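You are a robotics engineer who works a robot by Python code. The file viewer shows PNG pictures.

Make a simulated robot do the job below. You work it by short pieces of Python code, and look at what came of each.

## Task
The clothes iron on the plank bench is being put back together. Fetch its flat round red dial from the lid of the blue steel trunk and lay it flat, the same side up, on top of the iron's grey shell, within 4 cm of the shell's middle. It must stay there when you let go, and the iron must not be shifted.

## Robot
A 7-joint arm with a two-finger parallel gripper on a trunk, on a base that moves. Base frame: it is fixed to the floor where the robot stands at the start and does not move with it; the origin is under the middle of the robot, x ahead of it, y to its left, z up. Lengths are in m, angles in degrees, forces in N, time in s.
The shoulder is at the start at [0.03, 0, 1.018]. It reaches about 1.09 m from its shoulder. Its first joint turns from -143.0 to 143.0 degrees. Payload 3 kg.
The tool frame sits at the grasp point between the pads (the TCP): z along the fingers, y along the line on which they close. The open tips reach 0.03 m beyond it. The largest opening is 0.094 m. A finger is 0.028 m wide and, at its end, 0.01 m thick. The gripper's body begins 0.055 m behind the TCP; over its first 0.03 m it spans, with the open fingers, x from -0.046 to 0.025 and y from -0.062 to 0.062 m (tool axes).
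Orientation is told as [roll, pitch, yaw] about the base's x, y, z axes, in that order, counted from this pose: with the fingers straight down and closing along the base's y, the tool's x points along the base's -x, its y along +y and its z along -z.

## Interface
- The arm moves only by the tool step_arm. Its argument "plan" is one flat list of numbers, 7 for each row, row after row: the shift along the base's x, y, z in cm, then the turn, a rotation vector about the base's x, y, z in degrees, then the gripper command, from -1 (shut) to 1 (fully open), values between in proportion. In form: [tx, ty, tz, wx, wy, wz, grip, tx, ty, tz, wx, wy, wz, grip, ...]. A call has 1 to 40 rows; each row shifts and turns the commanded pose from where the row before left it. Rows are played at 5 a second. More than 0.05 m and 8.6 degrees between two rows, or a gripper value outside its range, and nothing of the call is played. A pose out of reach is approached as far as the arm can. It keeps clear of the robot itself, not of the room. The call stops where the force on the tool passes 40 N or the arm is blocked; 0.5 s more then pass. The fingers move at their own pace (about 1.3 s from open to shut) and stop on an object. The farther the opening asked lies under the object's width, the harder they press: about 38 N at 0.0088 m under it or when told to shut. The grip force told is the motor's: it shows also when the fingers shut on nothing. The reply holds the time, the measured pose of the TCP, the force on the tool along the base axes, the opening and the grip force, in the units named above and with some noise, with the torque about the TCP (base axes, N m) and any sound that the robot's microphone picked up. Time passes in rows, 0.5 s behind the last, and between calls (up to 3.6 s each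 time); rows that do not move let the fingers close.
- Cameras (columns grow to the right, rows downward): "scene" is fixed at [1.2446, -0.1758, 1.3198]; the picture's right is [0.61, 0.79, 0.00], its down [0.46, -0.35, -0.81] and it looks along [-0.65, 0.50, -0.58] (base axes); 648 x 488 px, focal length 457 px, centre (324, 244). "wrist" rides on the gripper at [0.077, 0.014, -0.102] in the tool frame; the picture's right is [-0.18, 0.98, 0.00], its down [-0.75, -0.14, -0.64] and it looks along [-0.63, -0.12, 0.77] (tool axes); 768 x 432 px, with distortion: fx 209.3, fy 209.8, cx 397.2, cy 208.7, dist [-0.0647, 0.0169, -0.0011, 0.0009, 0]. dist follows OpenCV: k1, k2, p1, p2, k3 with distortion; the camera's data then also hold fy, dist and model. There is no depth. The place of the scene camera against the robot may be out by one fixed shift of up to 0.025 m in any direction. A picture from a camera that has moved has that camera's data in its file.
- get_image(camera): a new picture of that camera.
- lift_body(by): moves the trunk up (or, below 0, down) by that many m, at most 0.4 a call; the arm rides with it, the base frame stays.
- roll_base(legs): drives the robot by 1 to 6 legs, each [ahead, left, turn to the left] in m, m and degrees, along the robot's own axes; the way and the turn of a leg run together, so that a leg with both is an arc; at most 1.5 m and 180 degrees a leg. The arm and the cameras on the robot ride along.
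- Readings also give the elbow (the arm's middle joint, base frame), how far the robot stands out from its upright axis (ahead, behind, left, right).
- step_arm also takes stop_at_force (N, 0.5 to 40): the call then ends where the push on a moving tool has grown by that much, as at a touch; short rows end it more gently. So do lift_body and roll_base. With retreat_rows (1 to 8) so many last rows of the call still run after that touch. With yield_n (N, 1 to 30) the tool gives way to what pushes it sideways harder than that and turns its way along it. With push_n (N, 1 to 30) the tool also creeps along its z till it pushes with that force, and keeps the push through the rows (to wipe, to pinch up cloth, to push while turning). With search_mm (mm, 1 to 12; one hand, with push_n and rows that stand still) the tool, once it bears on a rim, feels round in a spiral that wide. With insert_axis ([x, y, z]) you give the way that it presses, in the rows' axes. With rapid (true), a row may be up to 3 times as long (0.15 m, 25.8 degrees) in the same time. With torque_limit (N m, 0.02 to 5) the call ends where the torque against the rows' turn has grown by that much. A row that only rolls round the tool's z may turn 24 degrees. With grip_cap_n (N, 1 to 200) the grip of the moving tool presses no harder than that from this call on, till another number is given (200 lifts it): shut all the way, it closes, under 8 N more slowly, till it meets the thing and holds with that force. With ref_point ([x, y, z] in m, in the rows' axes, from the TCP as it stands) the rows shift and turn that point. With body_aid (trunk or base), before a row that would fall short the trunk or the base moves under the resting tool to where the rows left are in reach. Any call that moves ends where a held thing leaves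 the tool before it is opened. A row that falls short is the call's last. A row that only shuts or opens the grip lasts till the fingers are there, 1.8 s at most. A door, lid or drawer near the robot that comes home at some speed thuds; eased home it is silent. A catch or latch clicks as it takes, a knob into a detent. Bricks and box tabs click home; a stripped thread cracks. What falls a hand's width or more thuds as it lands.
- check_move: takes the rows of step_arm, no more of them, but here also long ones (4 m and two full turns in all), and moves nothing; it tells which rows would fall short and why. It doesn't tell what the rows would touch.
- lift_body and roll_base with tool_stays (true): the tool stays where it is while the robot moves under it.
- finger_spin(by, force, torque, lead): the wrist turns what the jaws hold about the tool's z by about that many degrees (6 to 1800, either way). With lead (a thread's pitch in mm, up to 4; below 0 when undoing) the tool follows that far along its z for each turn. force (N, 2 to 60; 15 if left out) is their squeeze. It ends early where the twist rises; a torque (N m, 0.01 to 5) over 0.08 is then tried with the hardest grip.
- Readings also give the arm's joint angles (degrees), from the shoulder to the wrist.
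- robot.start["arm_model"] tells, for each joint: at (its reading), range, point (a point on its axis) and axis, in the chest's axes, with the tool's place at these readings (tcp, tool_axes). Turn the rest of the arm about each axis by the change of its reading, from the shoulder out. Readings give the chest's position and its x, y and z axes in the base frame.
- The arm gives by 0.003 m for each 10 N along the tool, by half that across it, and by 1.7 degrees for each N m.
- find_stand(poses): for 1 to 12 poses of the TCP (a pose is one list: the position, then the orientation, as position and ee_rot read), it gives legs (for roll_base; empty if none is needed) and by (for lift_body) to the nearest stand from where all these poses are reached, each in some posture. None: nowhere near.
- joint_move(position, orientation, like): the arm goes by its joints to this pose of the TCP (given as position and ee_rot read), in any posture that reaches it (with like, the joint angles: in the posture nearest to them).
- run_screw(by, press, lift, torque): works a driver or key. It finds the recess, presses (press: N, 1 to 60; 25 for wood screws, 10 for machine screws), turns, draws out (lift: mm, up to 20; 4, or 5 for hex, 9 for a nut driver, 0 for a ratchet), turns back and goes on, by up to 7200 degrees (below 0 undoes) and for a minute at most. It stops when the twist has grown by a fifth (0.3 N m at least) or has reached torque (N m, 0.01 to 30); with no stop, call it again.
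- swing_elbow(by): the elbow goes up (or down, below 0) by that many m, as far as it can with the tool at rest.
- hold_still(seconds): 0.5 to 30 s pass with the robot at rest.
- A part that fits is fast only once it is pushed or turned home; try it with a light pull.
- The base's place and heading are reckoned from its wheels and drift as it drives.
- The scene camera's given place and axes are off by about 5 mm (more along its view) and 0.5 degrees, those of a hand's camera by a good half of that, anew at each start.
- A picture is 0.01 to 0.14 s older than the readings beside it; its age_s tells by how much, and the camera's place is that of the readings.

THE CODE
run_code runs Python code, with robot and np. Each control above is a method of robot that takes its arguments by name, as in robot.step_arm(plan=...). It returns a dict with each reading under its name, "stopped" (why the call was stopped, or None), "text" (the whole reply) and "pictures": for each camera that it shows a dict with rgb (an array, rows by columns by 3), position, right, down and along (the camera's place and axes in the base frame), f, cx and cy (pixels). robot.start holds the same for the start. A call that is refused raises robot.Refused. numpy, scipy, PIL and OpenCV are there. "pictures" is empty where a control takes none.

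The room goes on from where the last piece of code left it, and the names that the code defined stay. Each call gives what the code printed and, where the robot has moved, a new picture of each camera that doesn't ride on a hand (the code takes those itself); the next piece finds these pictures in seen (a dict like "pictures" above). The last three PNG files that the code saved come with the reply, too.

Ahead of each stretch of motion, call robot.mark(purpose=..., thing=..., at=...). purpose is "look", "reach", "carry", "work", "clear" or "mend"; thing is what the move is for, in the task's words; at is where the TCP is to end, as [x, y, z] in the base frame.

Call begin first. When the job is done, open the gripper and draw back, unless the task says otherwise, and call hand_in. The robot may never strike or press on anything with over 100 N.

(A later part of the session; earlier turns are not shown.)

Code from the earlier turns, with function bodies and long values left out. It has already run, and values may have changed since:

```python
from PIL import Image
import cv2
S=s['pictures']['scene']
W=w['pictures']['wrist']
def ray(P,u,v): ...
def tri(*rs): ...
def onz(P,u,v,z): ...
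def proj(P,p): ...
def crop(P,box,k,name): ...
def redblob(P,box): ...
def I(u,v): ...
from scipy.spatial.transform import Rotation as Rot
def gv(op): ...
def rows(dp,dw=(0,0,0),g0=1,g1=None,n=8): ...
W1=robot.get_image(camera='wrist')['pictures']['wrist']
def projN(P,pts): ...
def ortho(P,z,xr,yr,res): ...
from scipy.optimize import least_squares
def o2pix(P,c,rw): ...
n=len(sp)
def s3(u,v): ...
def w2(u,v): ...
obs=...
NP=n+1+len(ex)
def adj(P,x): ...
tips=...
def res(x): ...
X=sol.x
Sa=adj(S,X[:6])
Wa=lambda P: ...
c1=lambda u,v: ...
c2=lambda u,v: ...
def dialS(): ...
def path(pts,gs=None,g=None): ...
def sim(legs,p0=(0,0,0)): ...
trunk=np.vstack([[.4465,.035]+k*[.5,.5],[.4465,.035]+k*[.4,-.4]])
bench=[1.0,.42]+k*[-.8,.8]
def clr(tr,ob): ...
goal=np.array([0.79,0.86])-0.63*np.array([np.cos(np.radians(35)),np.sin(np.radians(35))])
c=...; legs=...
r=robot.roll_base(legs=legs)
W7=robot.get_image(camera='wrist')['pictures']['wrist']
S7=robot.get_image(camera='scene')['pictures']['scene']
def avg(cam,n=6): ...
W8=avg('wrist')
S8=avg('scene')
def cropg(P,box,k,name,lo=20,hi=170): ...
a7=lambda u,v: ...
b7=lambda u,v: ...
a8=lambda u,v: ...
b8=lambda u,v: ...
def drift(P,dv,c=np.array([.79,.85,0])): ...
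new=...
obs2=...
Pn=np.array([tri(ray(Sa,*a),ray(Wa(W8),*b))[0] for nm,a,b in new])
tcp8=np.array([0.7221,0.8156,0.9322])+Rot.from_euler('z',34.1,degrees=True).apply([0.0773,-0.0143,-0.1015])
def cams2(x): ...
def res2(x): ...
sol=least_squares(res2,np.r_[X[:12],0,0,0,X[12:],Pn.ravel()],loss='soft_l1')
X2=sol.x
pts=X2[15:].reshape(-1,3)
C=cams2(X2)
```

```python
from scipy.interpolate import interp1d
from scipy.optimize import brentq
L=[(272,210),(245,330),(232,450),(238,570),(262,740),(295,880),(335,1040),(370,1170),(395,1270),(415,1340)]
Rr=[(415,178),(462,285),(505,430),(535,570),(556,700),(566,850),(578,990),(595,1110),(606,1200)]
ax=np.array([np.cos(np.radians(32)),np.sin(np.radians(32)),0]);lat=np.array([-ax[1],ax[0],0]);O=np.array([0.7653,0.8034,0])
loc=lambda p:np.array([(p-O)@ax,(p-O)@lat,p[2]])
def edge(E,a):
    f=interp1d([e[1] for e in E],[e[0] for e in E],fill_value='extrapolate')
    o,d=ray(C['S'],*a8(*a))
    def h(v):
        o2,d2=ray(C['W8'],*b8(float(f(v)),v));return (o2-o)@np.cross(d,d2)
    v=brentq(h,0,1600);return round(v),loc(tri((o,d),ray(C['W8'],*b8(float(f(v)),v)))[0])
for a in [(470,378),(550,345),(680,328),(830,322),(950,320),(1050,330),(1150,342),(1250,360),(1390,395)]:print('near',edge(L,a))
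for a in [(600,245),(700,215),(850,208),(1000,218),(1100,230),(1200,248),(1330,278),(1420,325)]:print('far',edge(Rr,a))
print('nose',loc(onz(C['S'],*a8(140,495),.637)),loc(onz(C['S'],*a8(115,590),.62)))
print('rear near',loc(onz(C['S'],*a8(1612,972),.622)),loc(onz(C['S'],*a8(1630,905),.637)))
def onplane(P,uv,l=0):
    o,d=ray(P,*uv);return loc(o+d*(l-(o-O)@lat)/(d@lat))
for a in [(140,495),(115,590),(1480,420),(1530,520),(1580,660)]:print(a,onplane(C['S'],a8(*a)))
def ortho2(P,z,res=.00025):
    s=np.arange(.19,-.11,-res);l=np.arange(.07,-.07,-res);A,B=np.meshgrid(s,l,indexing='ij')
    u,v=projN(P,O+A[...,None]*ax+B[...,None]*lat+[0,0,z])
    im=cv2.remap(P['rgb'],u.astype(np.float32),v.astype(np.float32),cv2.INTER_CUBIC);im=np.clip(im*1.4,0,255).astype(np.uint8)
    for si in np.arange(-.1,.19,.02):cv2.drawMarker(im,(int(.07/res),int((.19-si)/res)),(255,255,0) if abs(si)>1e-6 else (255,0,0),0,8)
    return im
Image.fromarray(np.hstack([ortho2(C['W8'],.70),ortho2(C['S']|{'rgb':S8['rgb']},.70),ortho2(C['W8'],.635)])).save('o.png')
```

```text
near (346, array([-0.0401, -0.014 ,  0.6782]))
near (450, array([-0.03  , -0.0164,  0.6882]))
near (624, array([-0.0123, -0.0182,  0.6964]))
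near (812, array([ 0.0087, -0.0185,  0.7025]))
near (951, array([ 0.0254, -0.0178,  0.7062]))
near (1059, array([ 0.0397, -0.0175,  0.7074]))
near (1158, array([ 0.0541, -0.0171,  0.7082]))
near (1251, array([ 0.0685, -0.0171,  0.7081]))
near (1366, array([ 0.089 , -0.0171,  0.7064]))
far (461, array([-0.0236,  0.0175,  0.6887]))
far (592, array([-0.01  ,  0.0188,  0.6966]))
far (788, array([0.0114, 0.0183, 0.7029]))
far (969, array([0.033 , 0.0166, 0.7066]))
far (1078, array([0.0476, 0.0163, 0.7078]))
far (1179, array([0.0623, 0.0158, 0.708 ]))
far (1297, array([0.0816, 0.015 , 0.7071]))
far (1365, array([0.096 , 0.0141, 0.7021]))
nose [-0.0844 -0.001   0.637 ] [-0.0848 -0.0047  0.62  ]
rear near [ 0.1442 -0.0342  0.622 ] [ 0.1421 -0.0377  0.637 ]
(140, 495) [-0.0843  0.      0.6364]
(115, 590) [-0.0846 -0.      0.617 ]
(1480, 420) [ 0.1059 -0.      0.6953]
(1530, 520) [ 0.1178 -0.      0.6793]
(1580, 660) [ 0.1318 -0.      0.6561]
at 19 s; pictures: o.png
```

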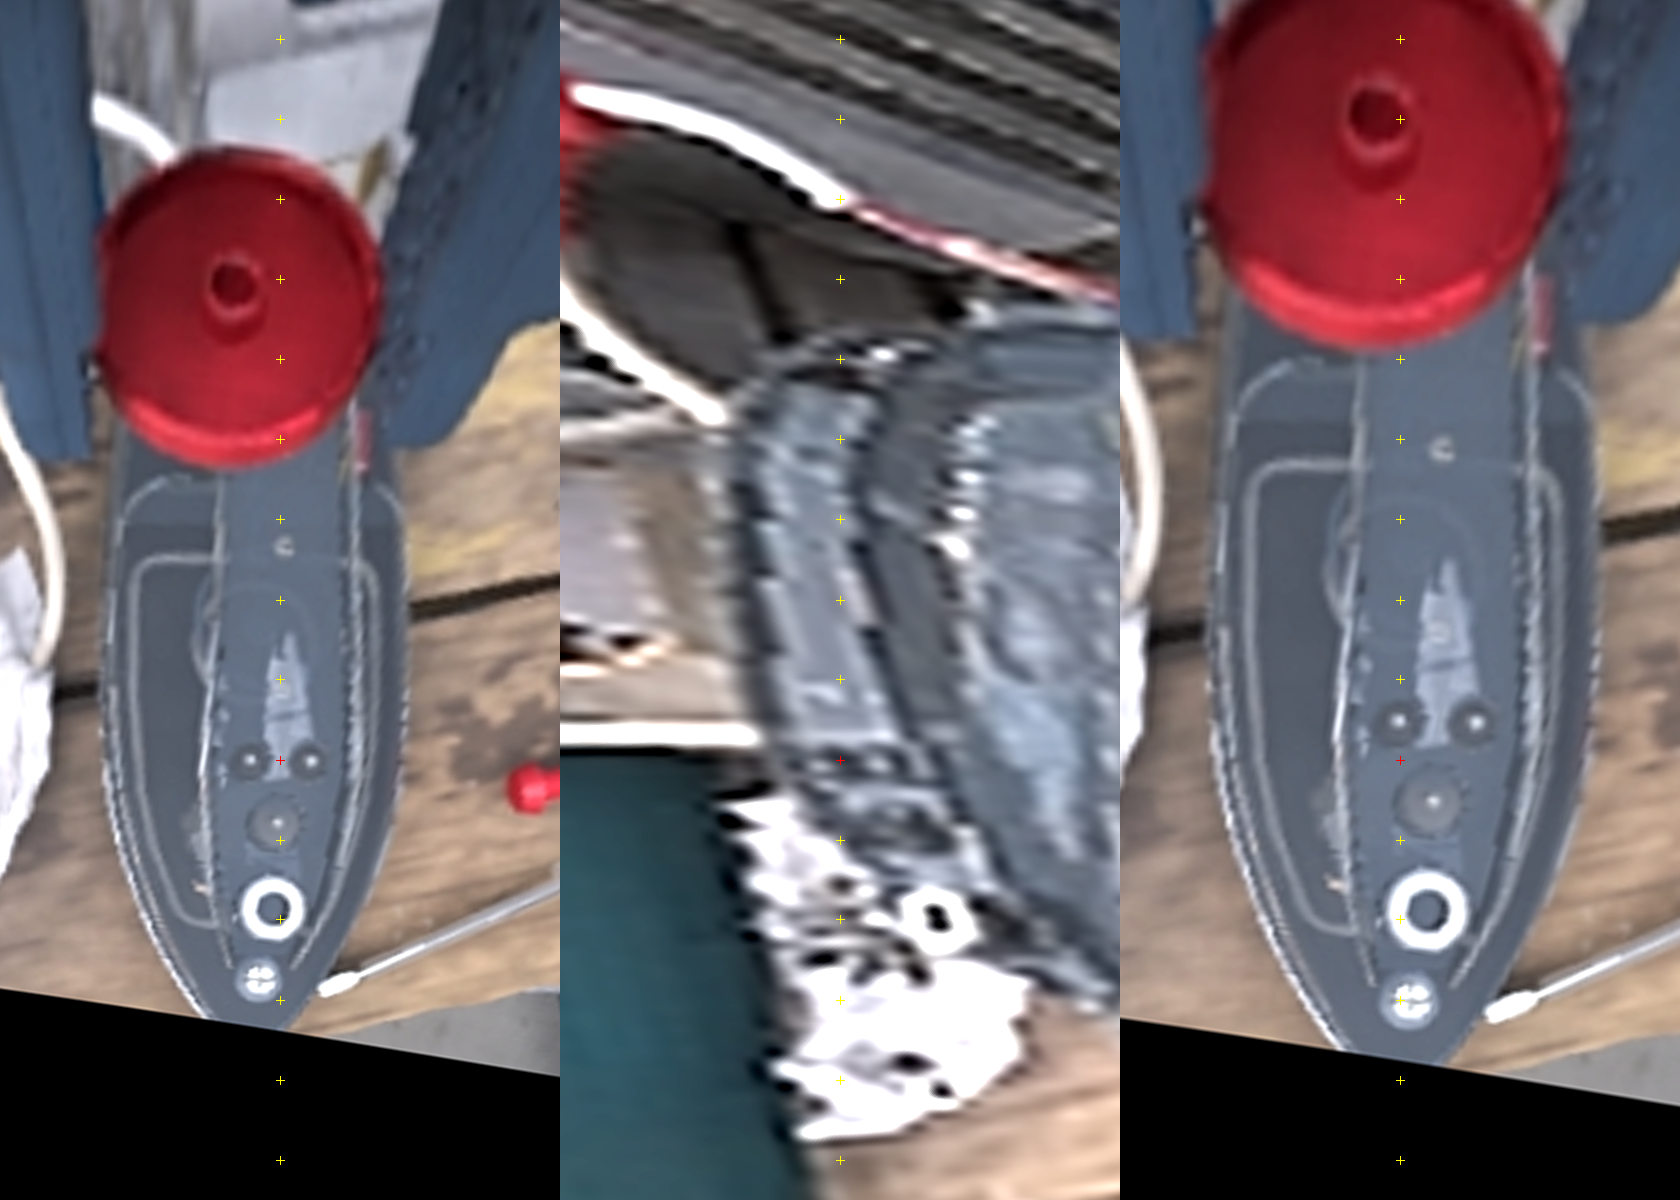

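```python
def dialfit(P,z,box):
    x0,y0,x1,y1=box;k=6
    a=cv2.resize(P['rgb'][y0:y1,x0:x1],None,fx=k,fy=k,interpolation=cv2.INTER_CUBIC).astype(float)
    m=((a[...,0]-a[...,1])>35).astype(np.uint8)
    c=max(cv2.findContours(m,cv2.RETR_EXTERNAL,cv2.CHAIN_APPROX_NONE)[0],key=cv2.contourArea)[::6,0]
    q=np.array([onz(P,x0+(u+.5)/k-.5,y0+(v+.5)/k-.5,z)[:2] for u,v in c])
    f=least_squares(lambda x:np.linalg.norm(q-x[:2],axis=1)-x[2],[*q.mean(0),.02],loss='cauchy',f_scale=.0005).x
    return np.array([f[0],f[1],z]),f[2]
dc,rad=dialfit(C['W8'],tcp8[2]-.029,(365,148,432,210));print(dc,rad,loc(dc),dc-tcp8)
spot=O+0.046*ax-0.0005*lat+[0,0,.7078]
dp=spot+[0,0,.0025+.014]-dc;print(spot,dp)
dw=-2.5*lat+np.array([0,0,-2.0])
pl=rows(dp,dw,g0=-1,n=7)
print(robot.check_move(plan=pl+[0,0,-2.5,0,0,0,-1])['text'])
robot.mark(purpose='carry',thing='red dial',at=[float(spot[0]),float(spot[1]),0.739])
r=robot.step_arm(plan=pl,ref_point=[0,0,-0.029]);print(r['text'])
W9=avg('wrist',3);S9=avg('scene',2)
cropg(S9,(470,170,585,270),12,'a.png',10,200);cropg(W9,(320,40,470,220),8,'b.png',20,170)
W9a=adj(W9,X2[6:12]);print(W9['position'])
dc9,rad=dialfit(W9a,r['position'][2]-.029,(365,148,432,210));print(loc(dc9),rad)
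Image.fromarray(np.hstack([ortho2(C['W8'],.706),ortho2(W9a,.706)])).save('o.png')
```

```text
[0.7961 0.8468 0.8017] 0.022159251246891425 [0.0491 0.0205 0.8017] [ 0.0019 -0.0003 -0.029 ]
[0.8046 0.8274 0.7078] [ 0.0085 -0.0194 -0.0774]
every row is in reach
t: 20.3
position: [0.8045, 0.8257, 0.755]
ee_rot: [0.0, -2.2, 32.4]
force: [-0.2, -0.6, -0.3]
wrist_torque: [0.01, 0.02, -0.02]
opening: 0.0403
gripper_force: 12.3
joint angles: [-1.4, 25.4, 3.0, 17.1, -2.1, 10.9, -0.9]
elbow: [0.6929, 0.7578, 1.1866]
joints allow a turn about the tool's z of: [190.0, -170.0]
trunk travel left (down, up): [-0.11, 0.28]
robot x, y, heading: [0.2762, 0.4898, 34.2]
stands out: [0.669, 0.293, 0.268, 0.271]
chest position: [0.2783, 0.4943, 1.102]
chest axes: [[0.8274, 0.5615, -0.0031], [-0.5615, 0.8274, -0.0005], [0.0023, 0.0021, 1.0]]
[0. 0. 0.] 4.09350510881243
[0. 0. 0.] 0.4177671523982999
[0.7263 0.7952 0.8521]
[0.0461 0.0002 0.726 ] 0.02248953062130232
at 20 s; pictures: scene, a.png, b.png, o.png
```

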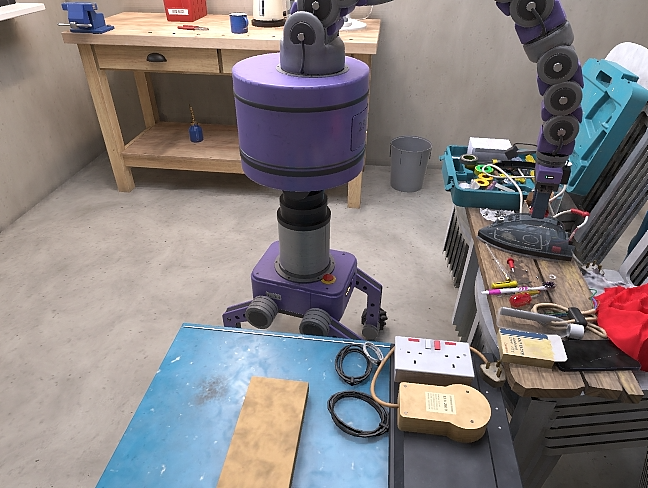

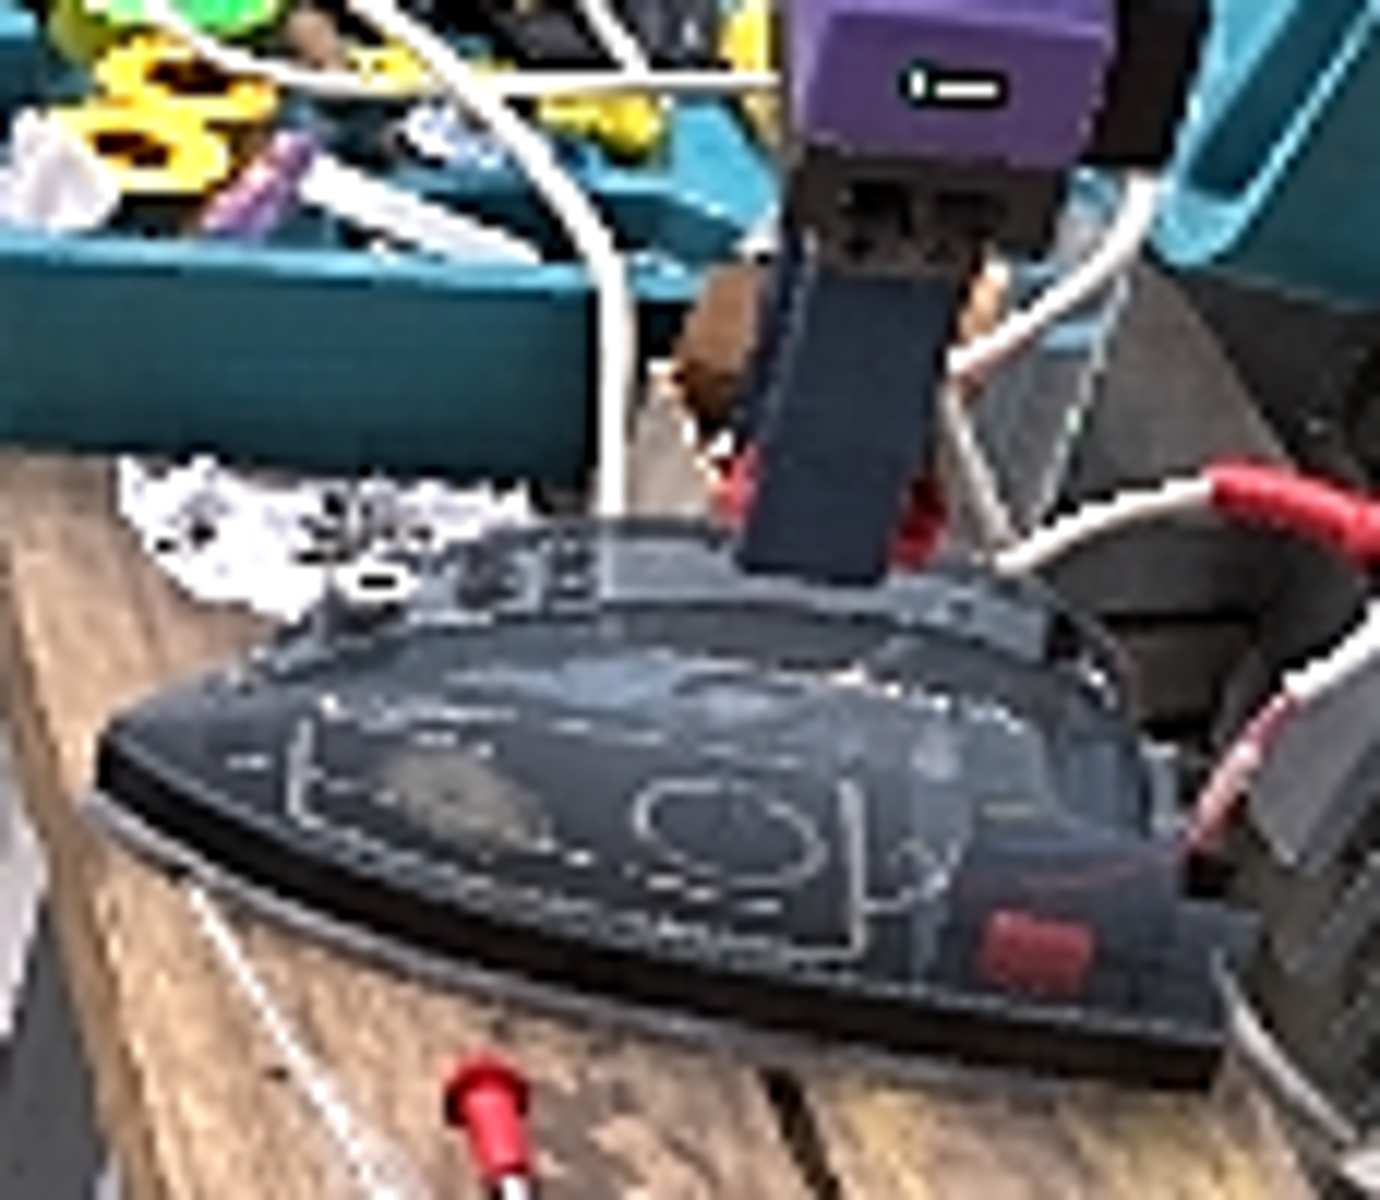

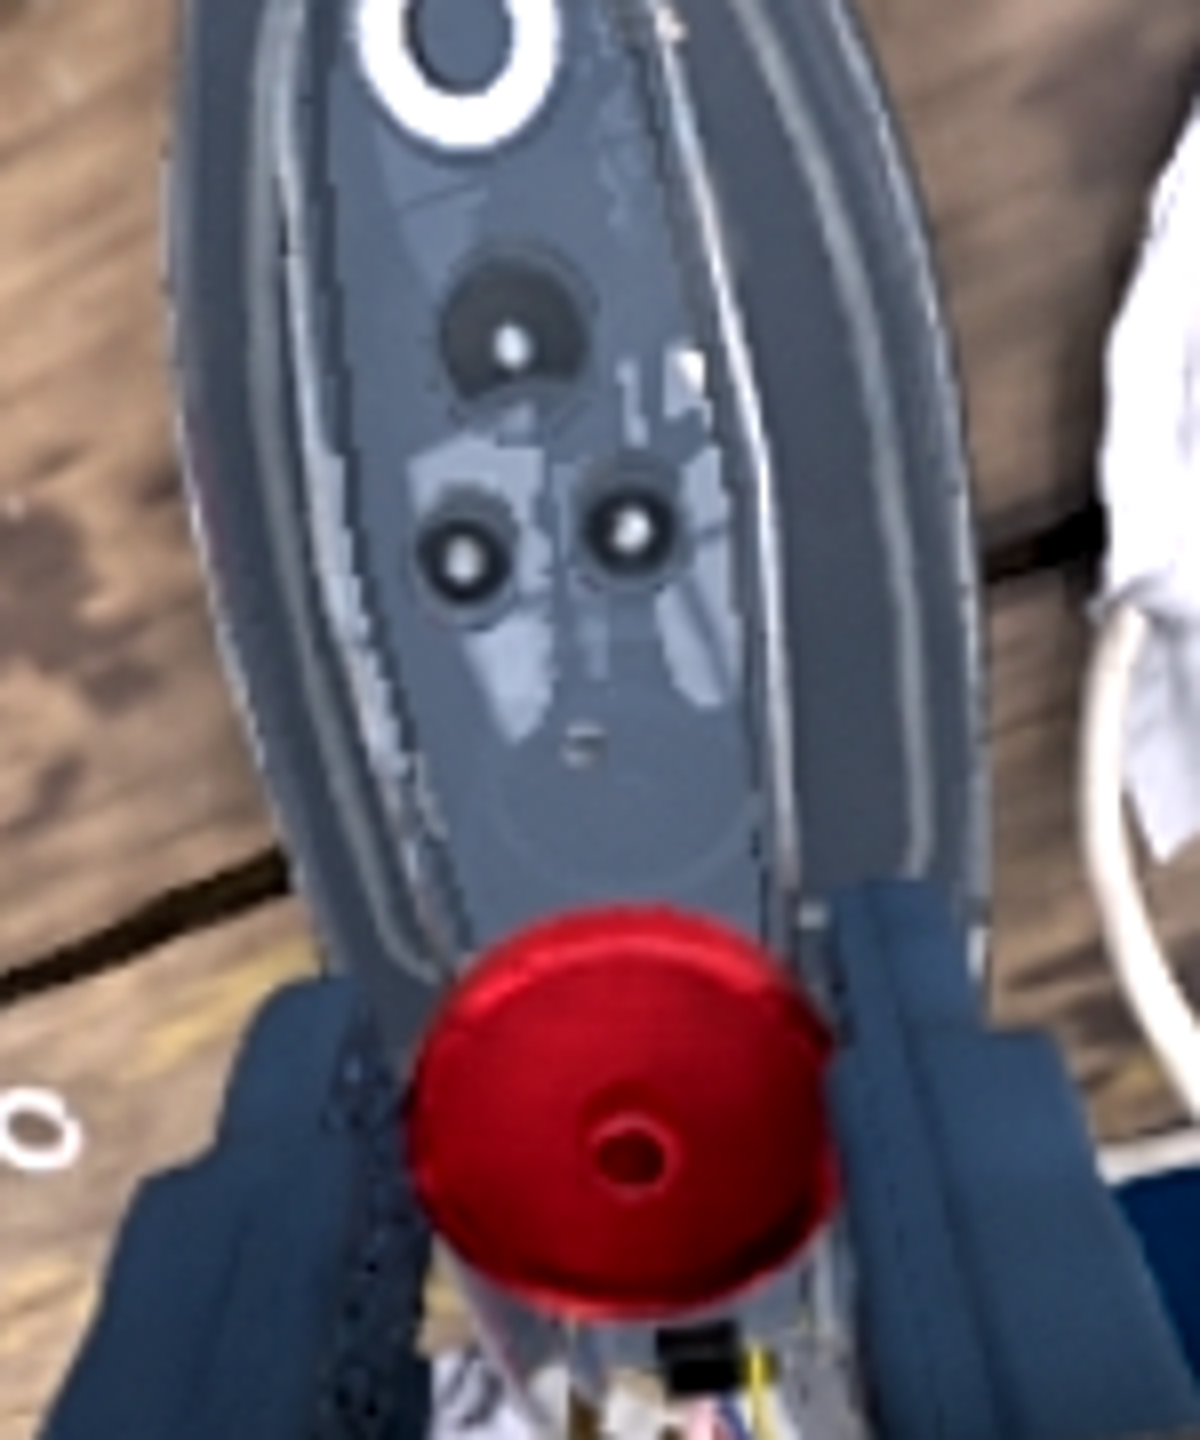

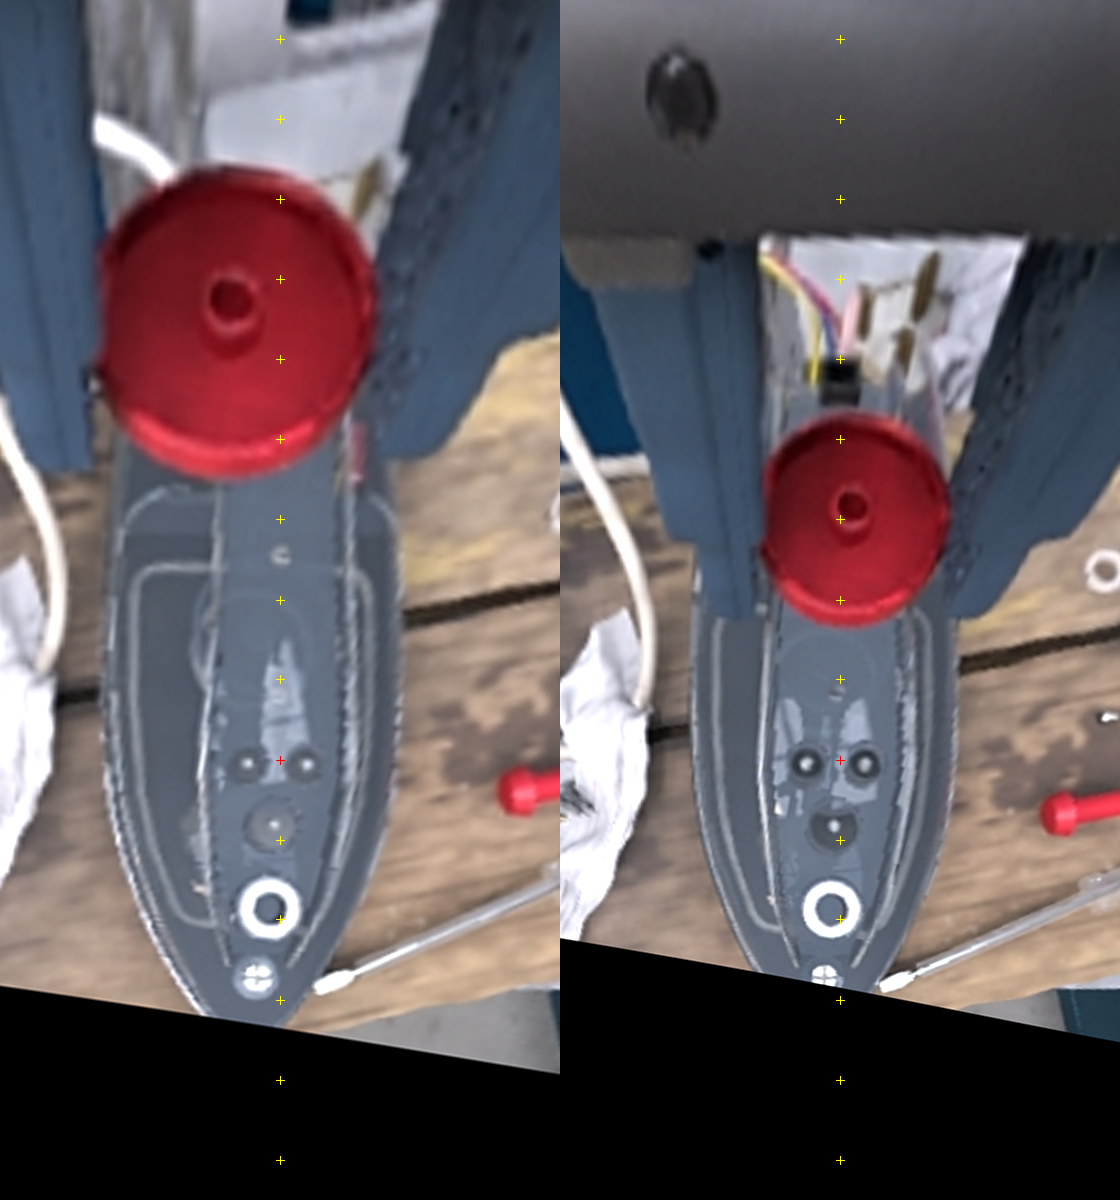

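```python
pl=[0,0,-0.4,0,0,0,-1]+[0,0,-0.35,0,0,0,-1]+[0,0,-0.2,0,0,0,-1]+[0,0,-0.1,0,0,0,-1]*9
r=robot.step_arm(plan=pl,stop_at_force=1.5);print(r['text'],r['stopped'])
W10=avg('wrist',2);S10=avg('scene',2)
cropg(S10,(470,170,585,270),12,'a.png',10,200);cropg(W10,(320,40,470,220),8,'b.png',20,170)
W10a=adj(W10,X2[6:12]);print(W10['position'])
dc10,rad=dialfit(W10a,r['position'][2]-.029,(365,148,432,210));print(loc(dc10),rad)
```

```text
t: 22.4
position: [0.8039, 0.8265, 0.7421]
ee_rot: [0.2, -2.3, 32.3]
force: [-0.1, -0.3, 1.3]
wrist_torque: [0.01, -0.01, 0.0]
opening: 0.0403
gripper_force: 12.8
joint angles: [-1.6, 26.0, 3.0, 16.8, -1.8, 10.7, -1.0]
elbow: [0.698, 0.7621, 1.1758]
joints allow a turn about the tool's z of: [190.0, -190.0]
trunk travel left (down, up): [-0.11, 0.28]
robot x, y, heading: [0.2762, 0.4898, 34.2]
stands out: [0.669, 0.293, 0.268, 0.271]
chest position: [0.2783, 0.4942, 1.102]
chest axes: [[0.8274, 0.5615, -0.003], [-0.5615, 0.8275, -0.0005], [0.0022, 0.0021, 1.0]]
stopped in row 8: the force on the tool changed by as much as was asked; the commanded pose now lies on the row's line, as far along as the tool got stopped in row 8: the force on the tool changed by as much as was asked; the commanded pose now lies on the row's line, as far along as the tool got
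[0. 0. 0.] 3.3134609897440845
[0. 0. 0.] 0.4183627217837145
[0.7273 0.796  0.8408]
[ 0.0484 -0.0003  0.7131] 0.02247450856617268
at 22 s; pictures: scene, a.png, b.png
```

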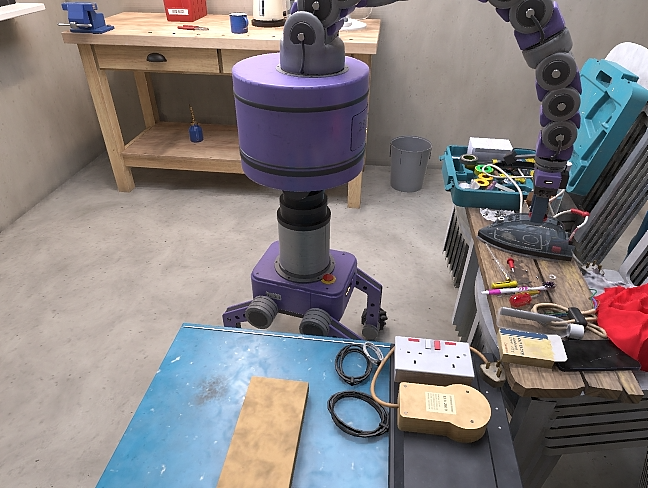

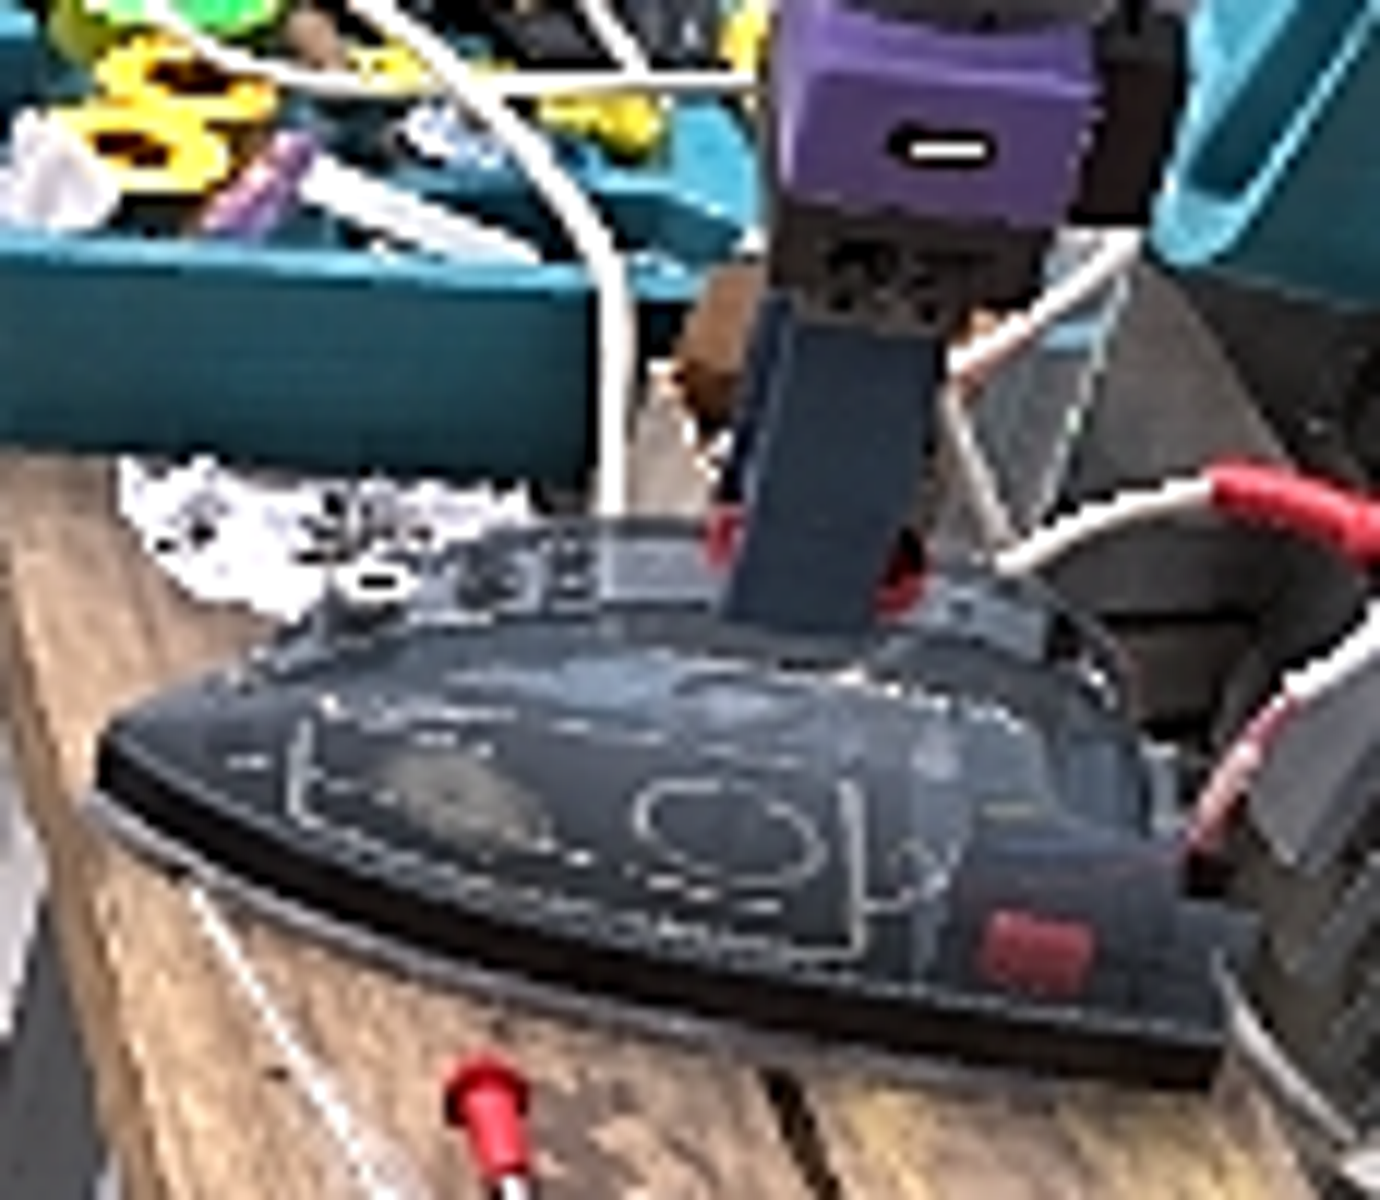

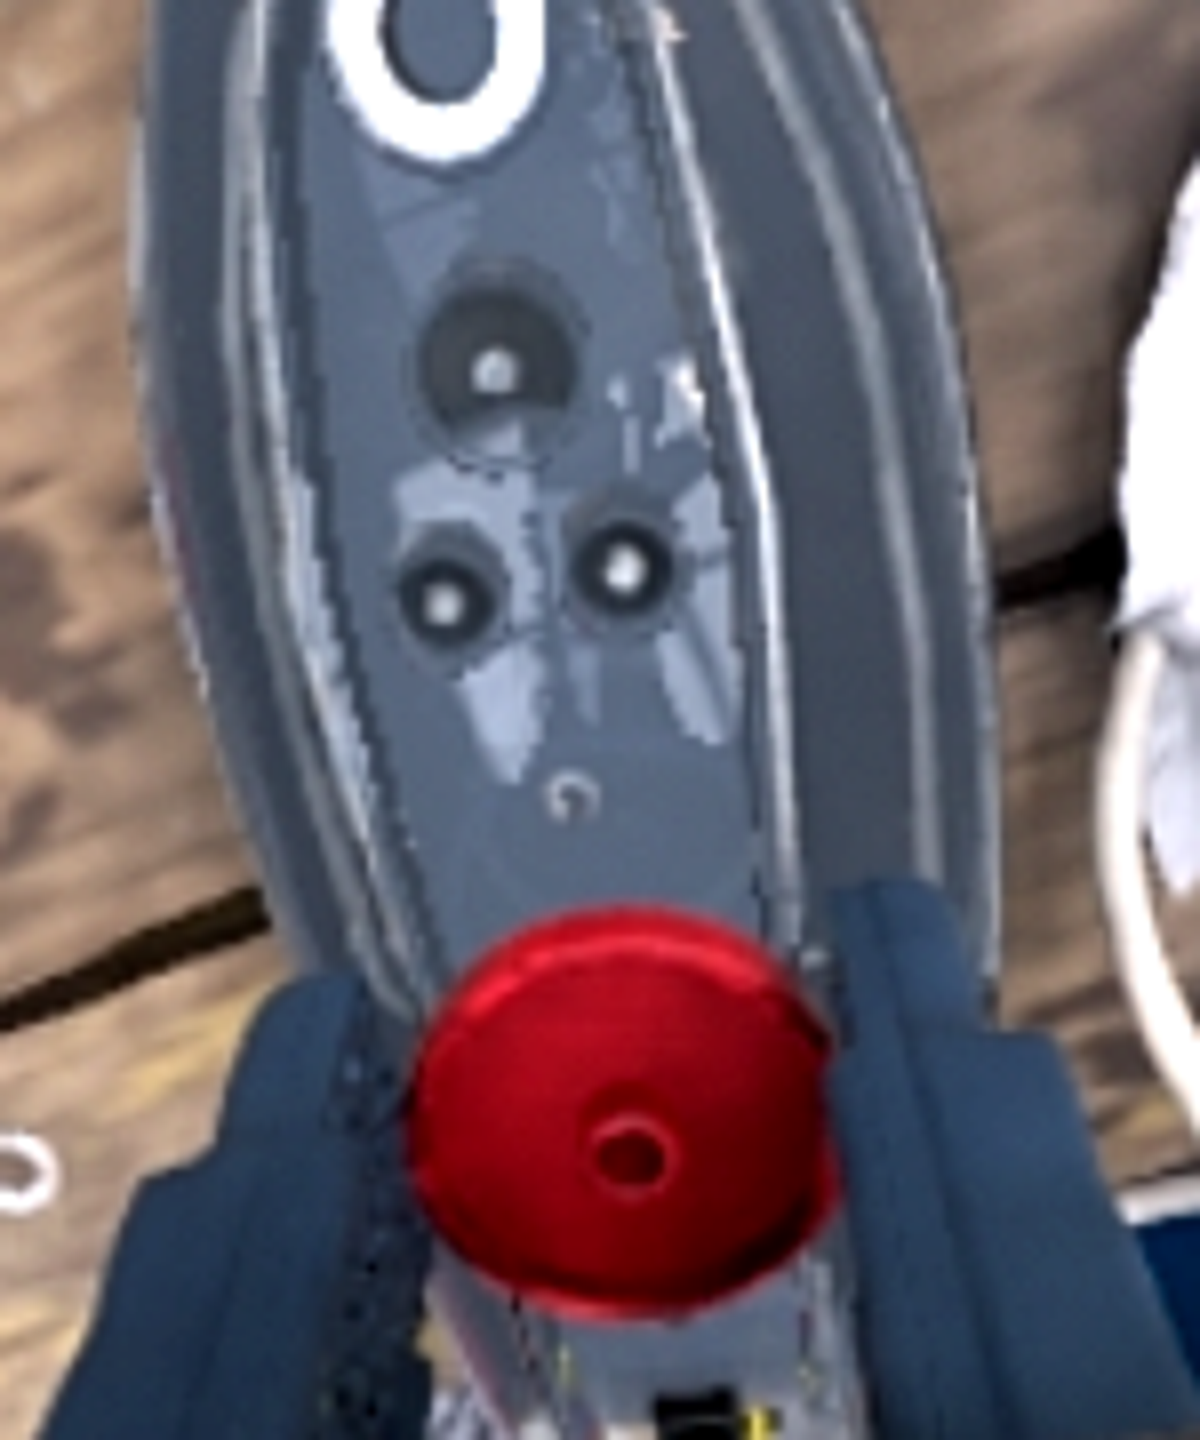

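```python
robot.mark(purpose='clear',thing='red dial',at=[0.77,0.805,0.87])
r=robot.step_arm(plan=[0,0,0,0,0,0,gv(0.060)]);print(r['text'])
W11=avg('wrist',2);S11=avg('scene',2)
cropg(S11,(470,170,585,270),12,'a.png',10,200);cropg(W11,(320,40,470,220),8,'b.png',20,170)
print(loc(dialfit(adj(W11,X2[6:12]),.712,(355,140,440,220))[0]))
```

```text
t: 23.0
position: [0.8036, 0.8264, 0.7416]
ee_rot: [0.1, -2.3, 32.3]
force: [0.2, 0.4, -0.6]
mean force: [0.26, 0.12, 0.93]
wrist_torque: [-0.04, -0.02, 0.01]
opening: 0.0599
gripper_force: 0.0
joint angles: [-1.6, 26.1, 3.0, 16.8, -1.9, 10.7, -1.0]
elbow: [0.6983, 0.7577, 1.1755]
joints allow a turn about the tool's z of: [190.0, -190.0]
trunk travel left (down, up): [-0.11, 0.28]
robot x, y, heading: [0.2762, 0.4898, 34.2]
stands out: [0.669, 0.293, 0.268, 0.271]
chest position: [0.2783, 0.4943, 1.102]
chest axes: [[0.8274, 0.5615, -0.0031], [-0.5615, 0.8274, -0.0005], [0.0023, 0.0021, 1.0]]
[0. 0. 0.] 0.405468850469393
[0. 0. 0.] 0.4180043260473588
[ 0.0501 -0.0005  0.712 ]
at 23 s; pictures: scene, a.png, b.png
```

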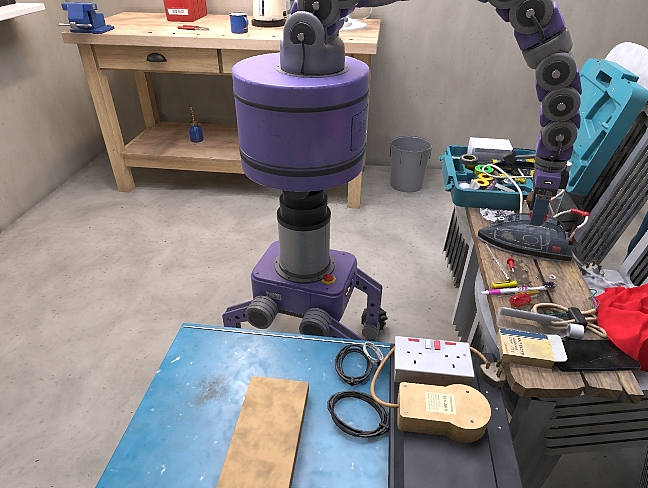

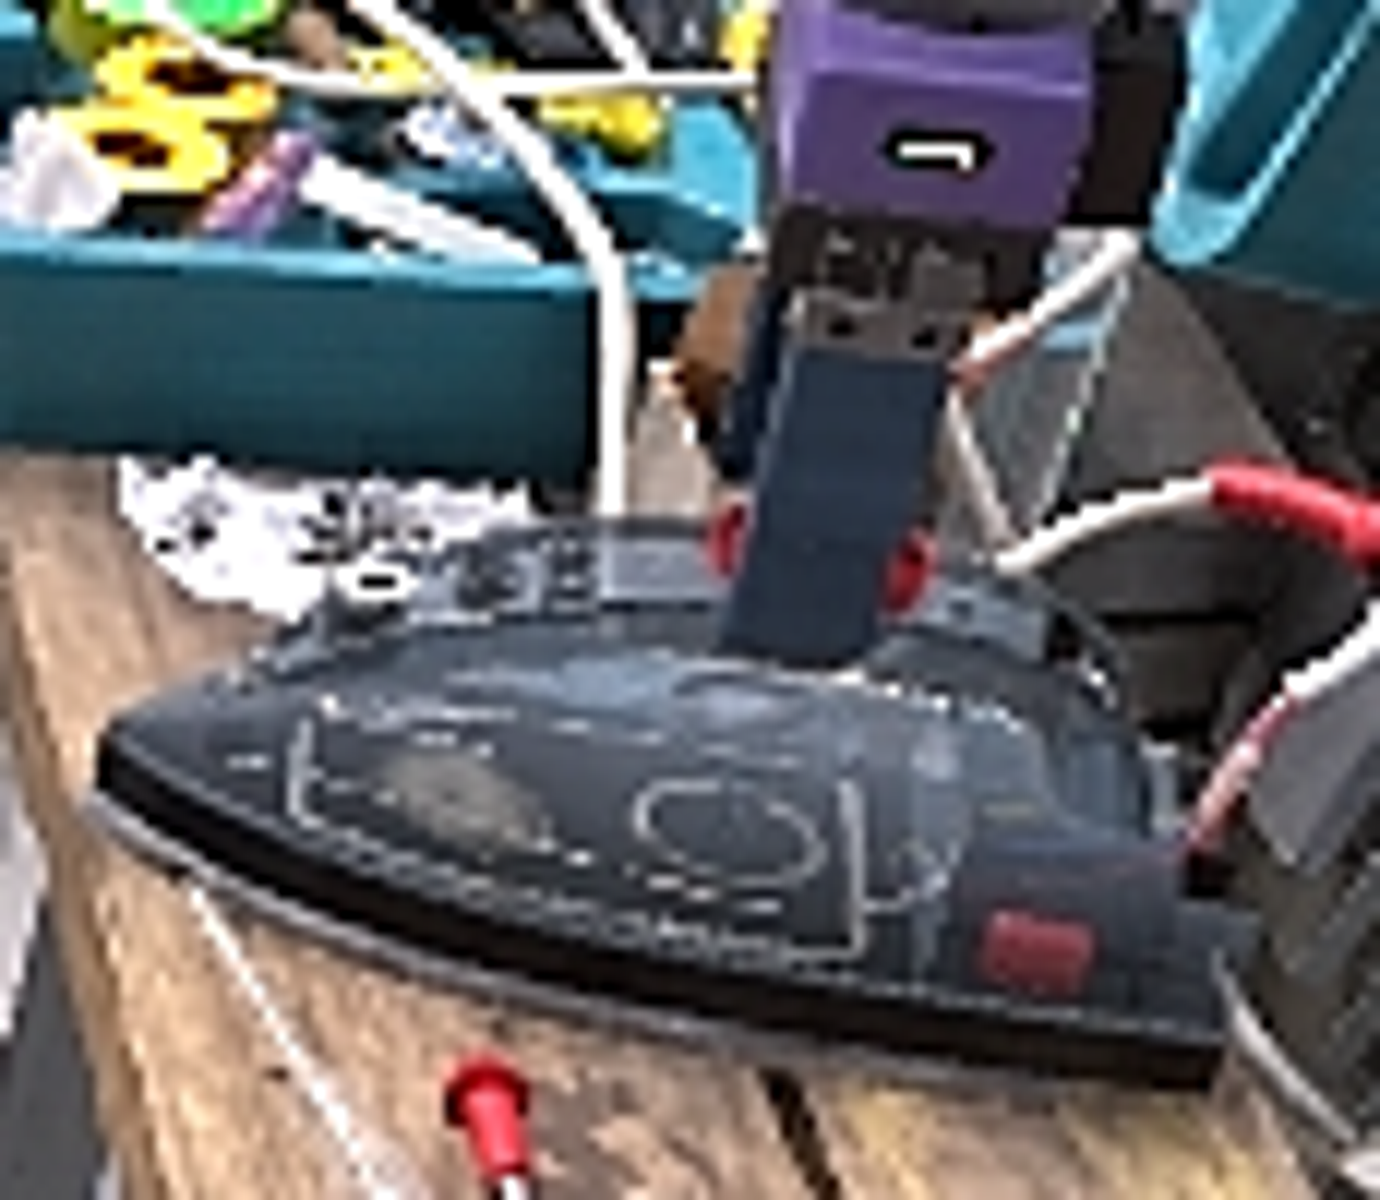

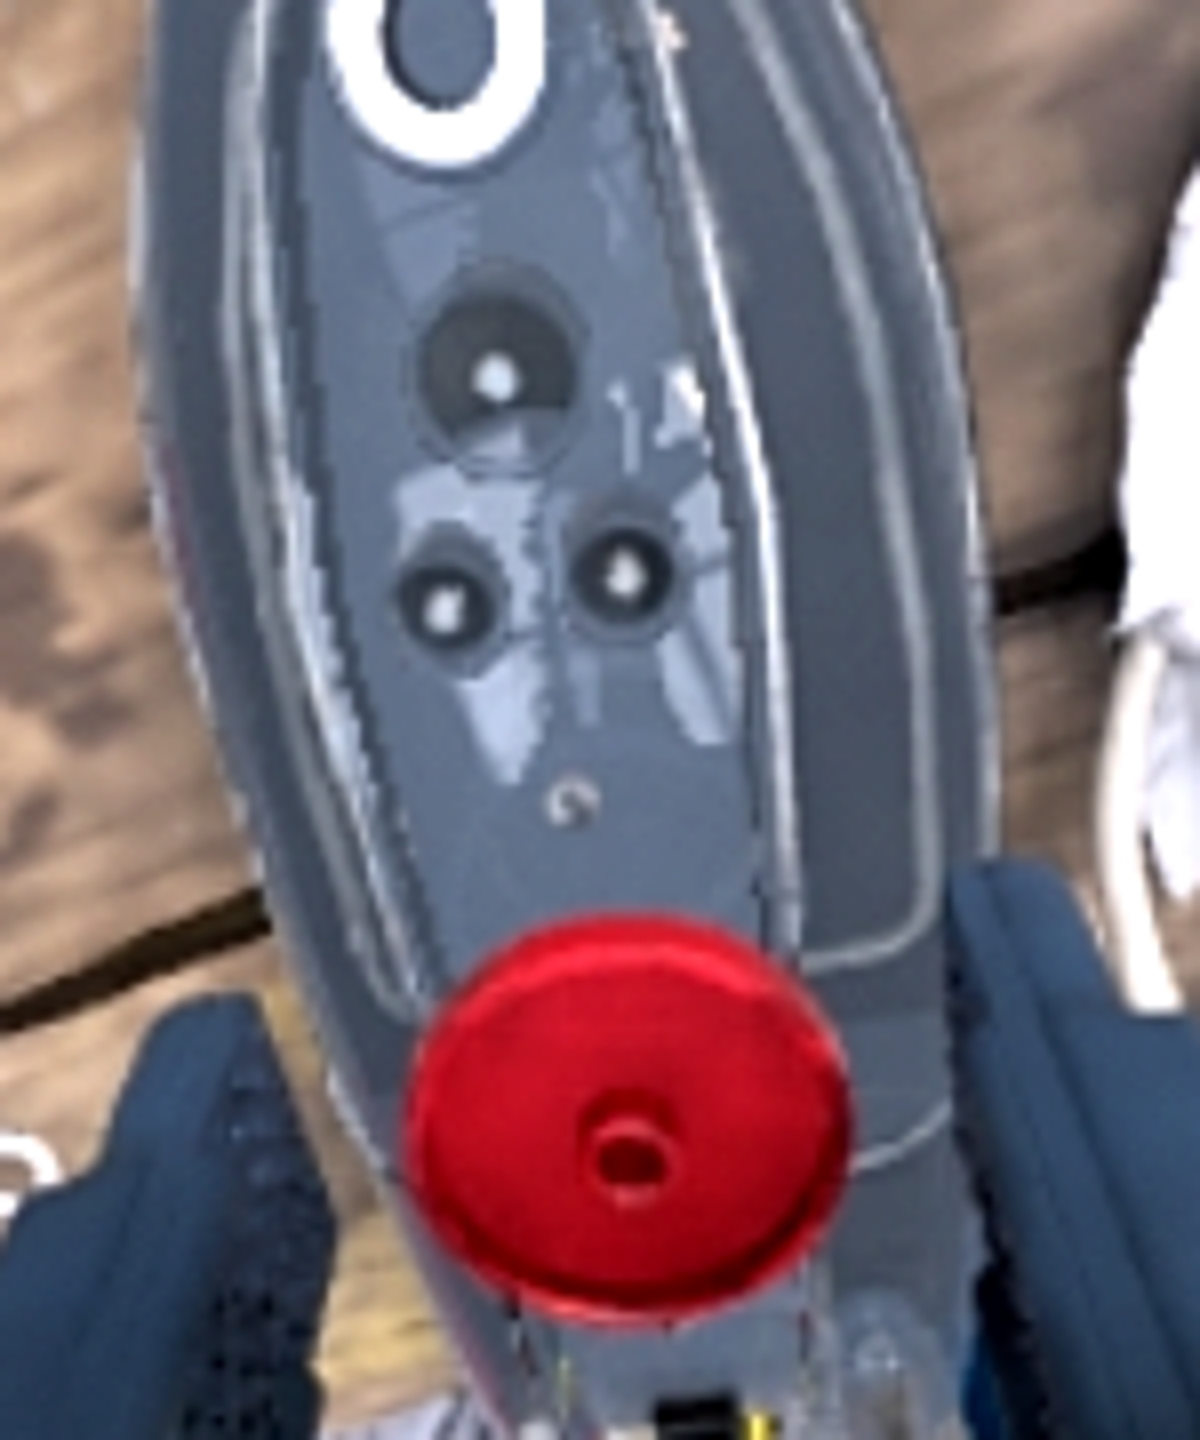

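```python
robot.mark(purpose='clear',thing='red dial',at=[0.787,0.816,0.882])
r=robot.step_arm(plan=rows(-0.02*ax+np.array([0,0,0.14]),g0=gv(0.060),g1=1,n=7));print(r['text'])
W12=avg('wrist',2);S12=avg('scene',3)
cropg(S12,(470,170,585,270),12,'a.png',10,220);cropg(W12,(320,0,470,180),8,'b.png',20,190)
W12a=adj(W12,X2[6:12])
dw_,_=dialfit(W12a,.712,(370,100,425,152));ds_,_=dialfit(C['S']|{'rgb':S12['rgb']},.712,(524,208,554,227))
print(loc(dw_),loc(ds_))
Image.fromarray(np.hstack([ortho2(W12a,.712),ortho2(W12a,.637)])).save('o.png')
g0=cv2.cvtColor(S['rgb'][228:265,475:578],cv2.COLOR_RGB2GRAY).astype(np.float32);g1=cv2.cvtColor(S12['rgb'][228:265,475:578],cv2.COLOR_RGB2GRAY).astype(np.float32)
print('iron shift px',cv2.findTransformECC(g0,g1,np.eye(2,3,dtype=np.float32),cv2.MOTION_TRANSLATION))
```

```text
t: 24.8
position: [0.7869, 0.8161, 0.8818]
ee_rot: [-0.1, -2.7, 32.1]
force: [-0.3, 0.3, -0.1]
wrist_torque: [-0.03, -0.01, -0.02]
opening: 0.0927
gripper_force: 0.0
joint angles: [-0.2, 19.0, 2.1, 20.7, -3.8, 12.5, 1.6]
elbow: [0.666, 0.7384, 1.3021]
joints allow a turn about the tool's z of: [180.0, -180.0]
trunk travel left (down, up): [-0.11, 0.28]
robot x, y, heading: [0.2762, 0.4898, 34.2]
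stands out: [0.648, 0.293, 0.268, 0.271]
chest position: [0.2781, 0.4941, 1.102]
chest axes: [[0.8274, 0.5615, -0.0028], [-0.5615, 0.8274, -0.0005], [0.0021, 0.002, 1.0]]
[0. 0. 0.] 5.933076332626029
[0. 0. 0.] 0.5603757267435235
[ 0.0471 -0.      0.712 ] [ 0.0461 -0.0009  0.712 ]
iron shift px (0.9843538843951204, array([[1.    , 0.    , 0.0665],
       [0.    , 1.    , 0.1694]], dtype=float32))
at 25 s; pictures: scene, a.png, b.png, o.png
```

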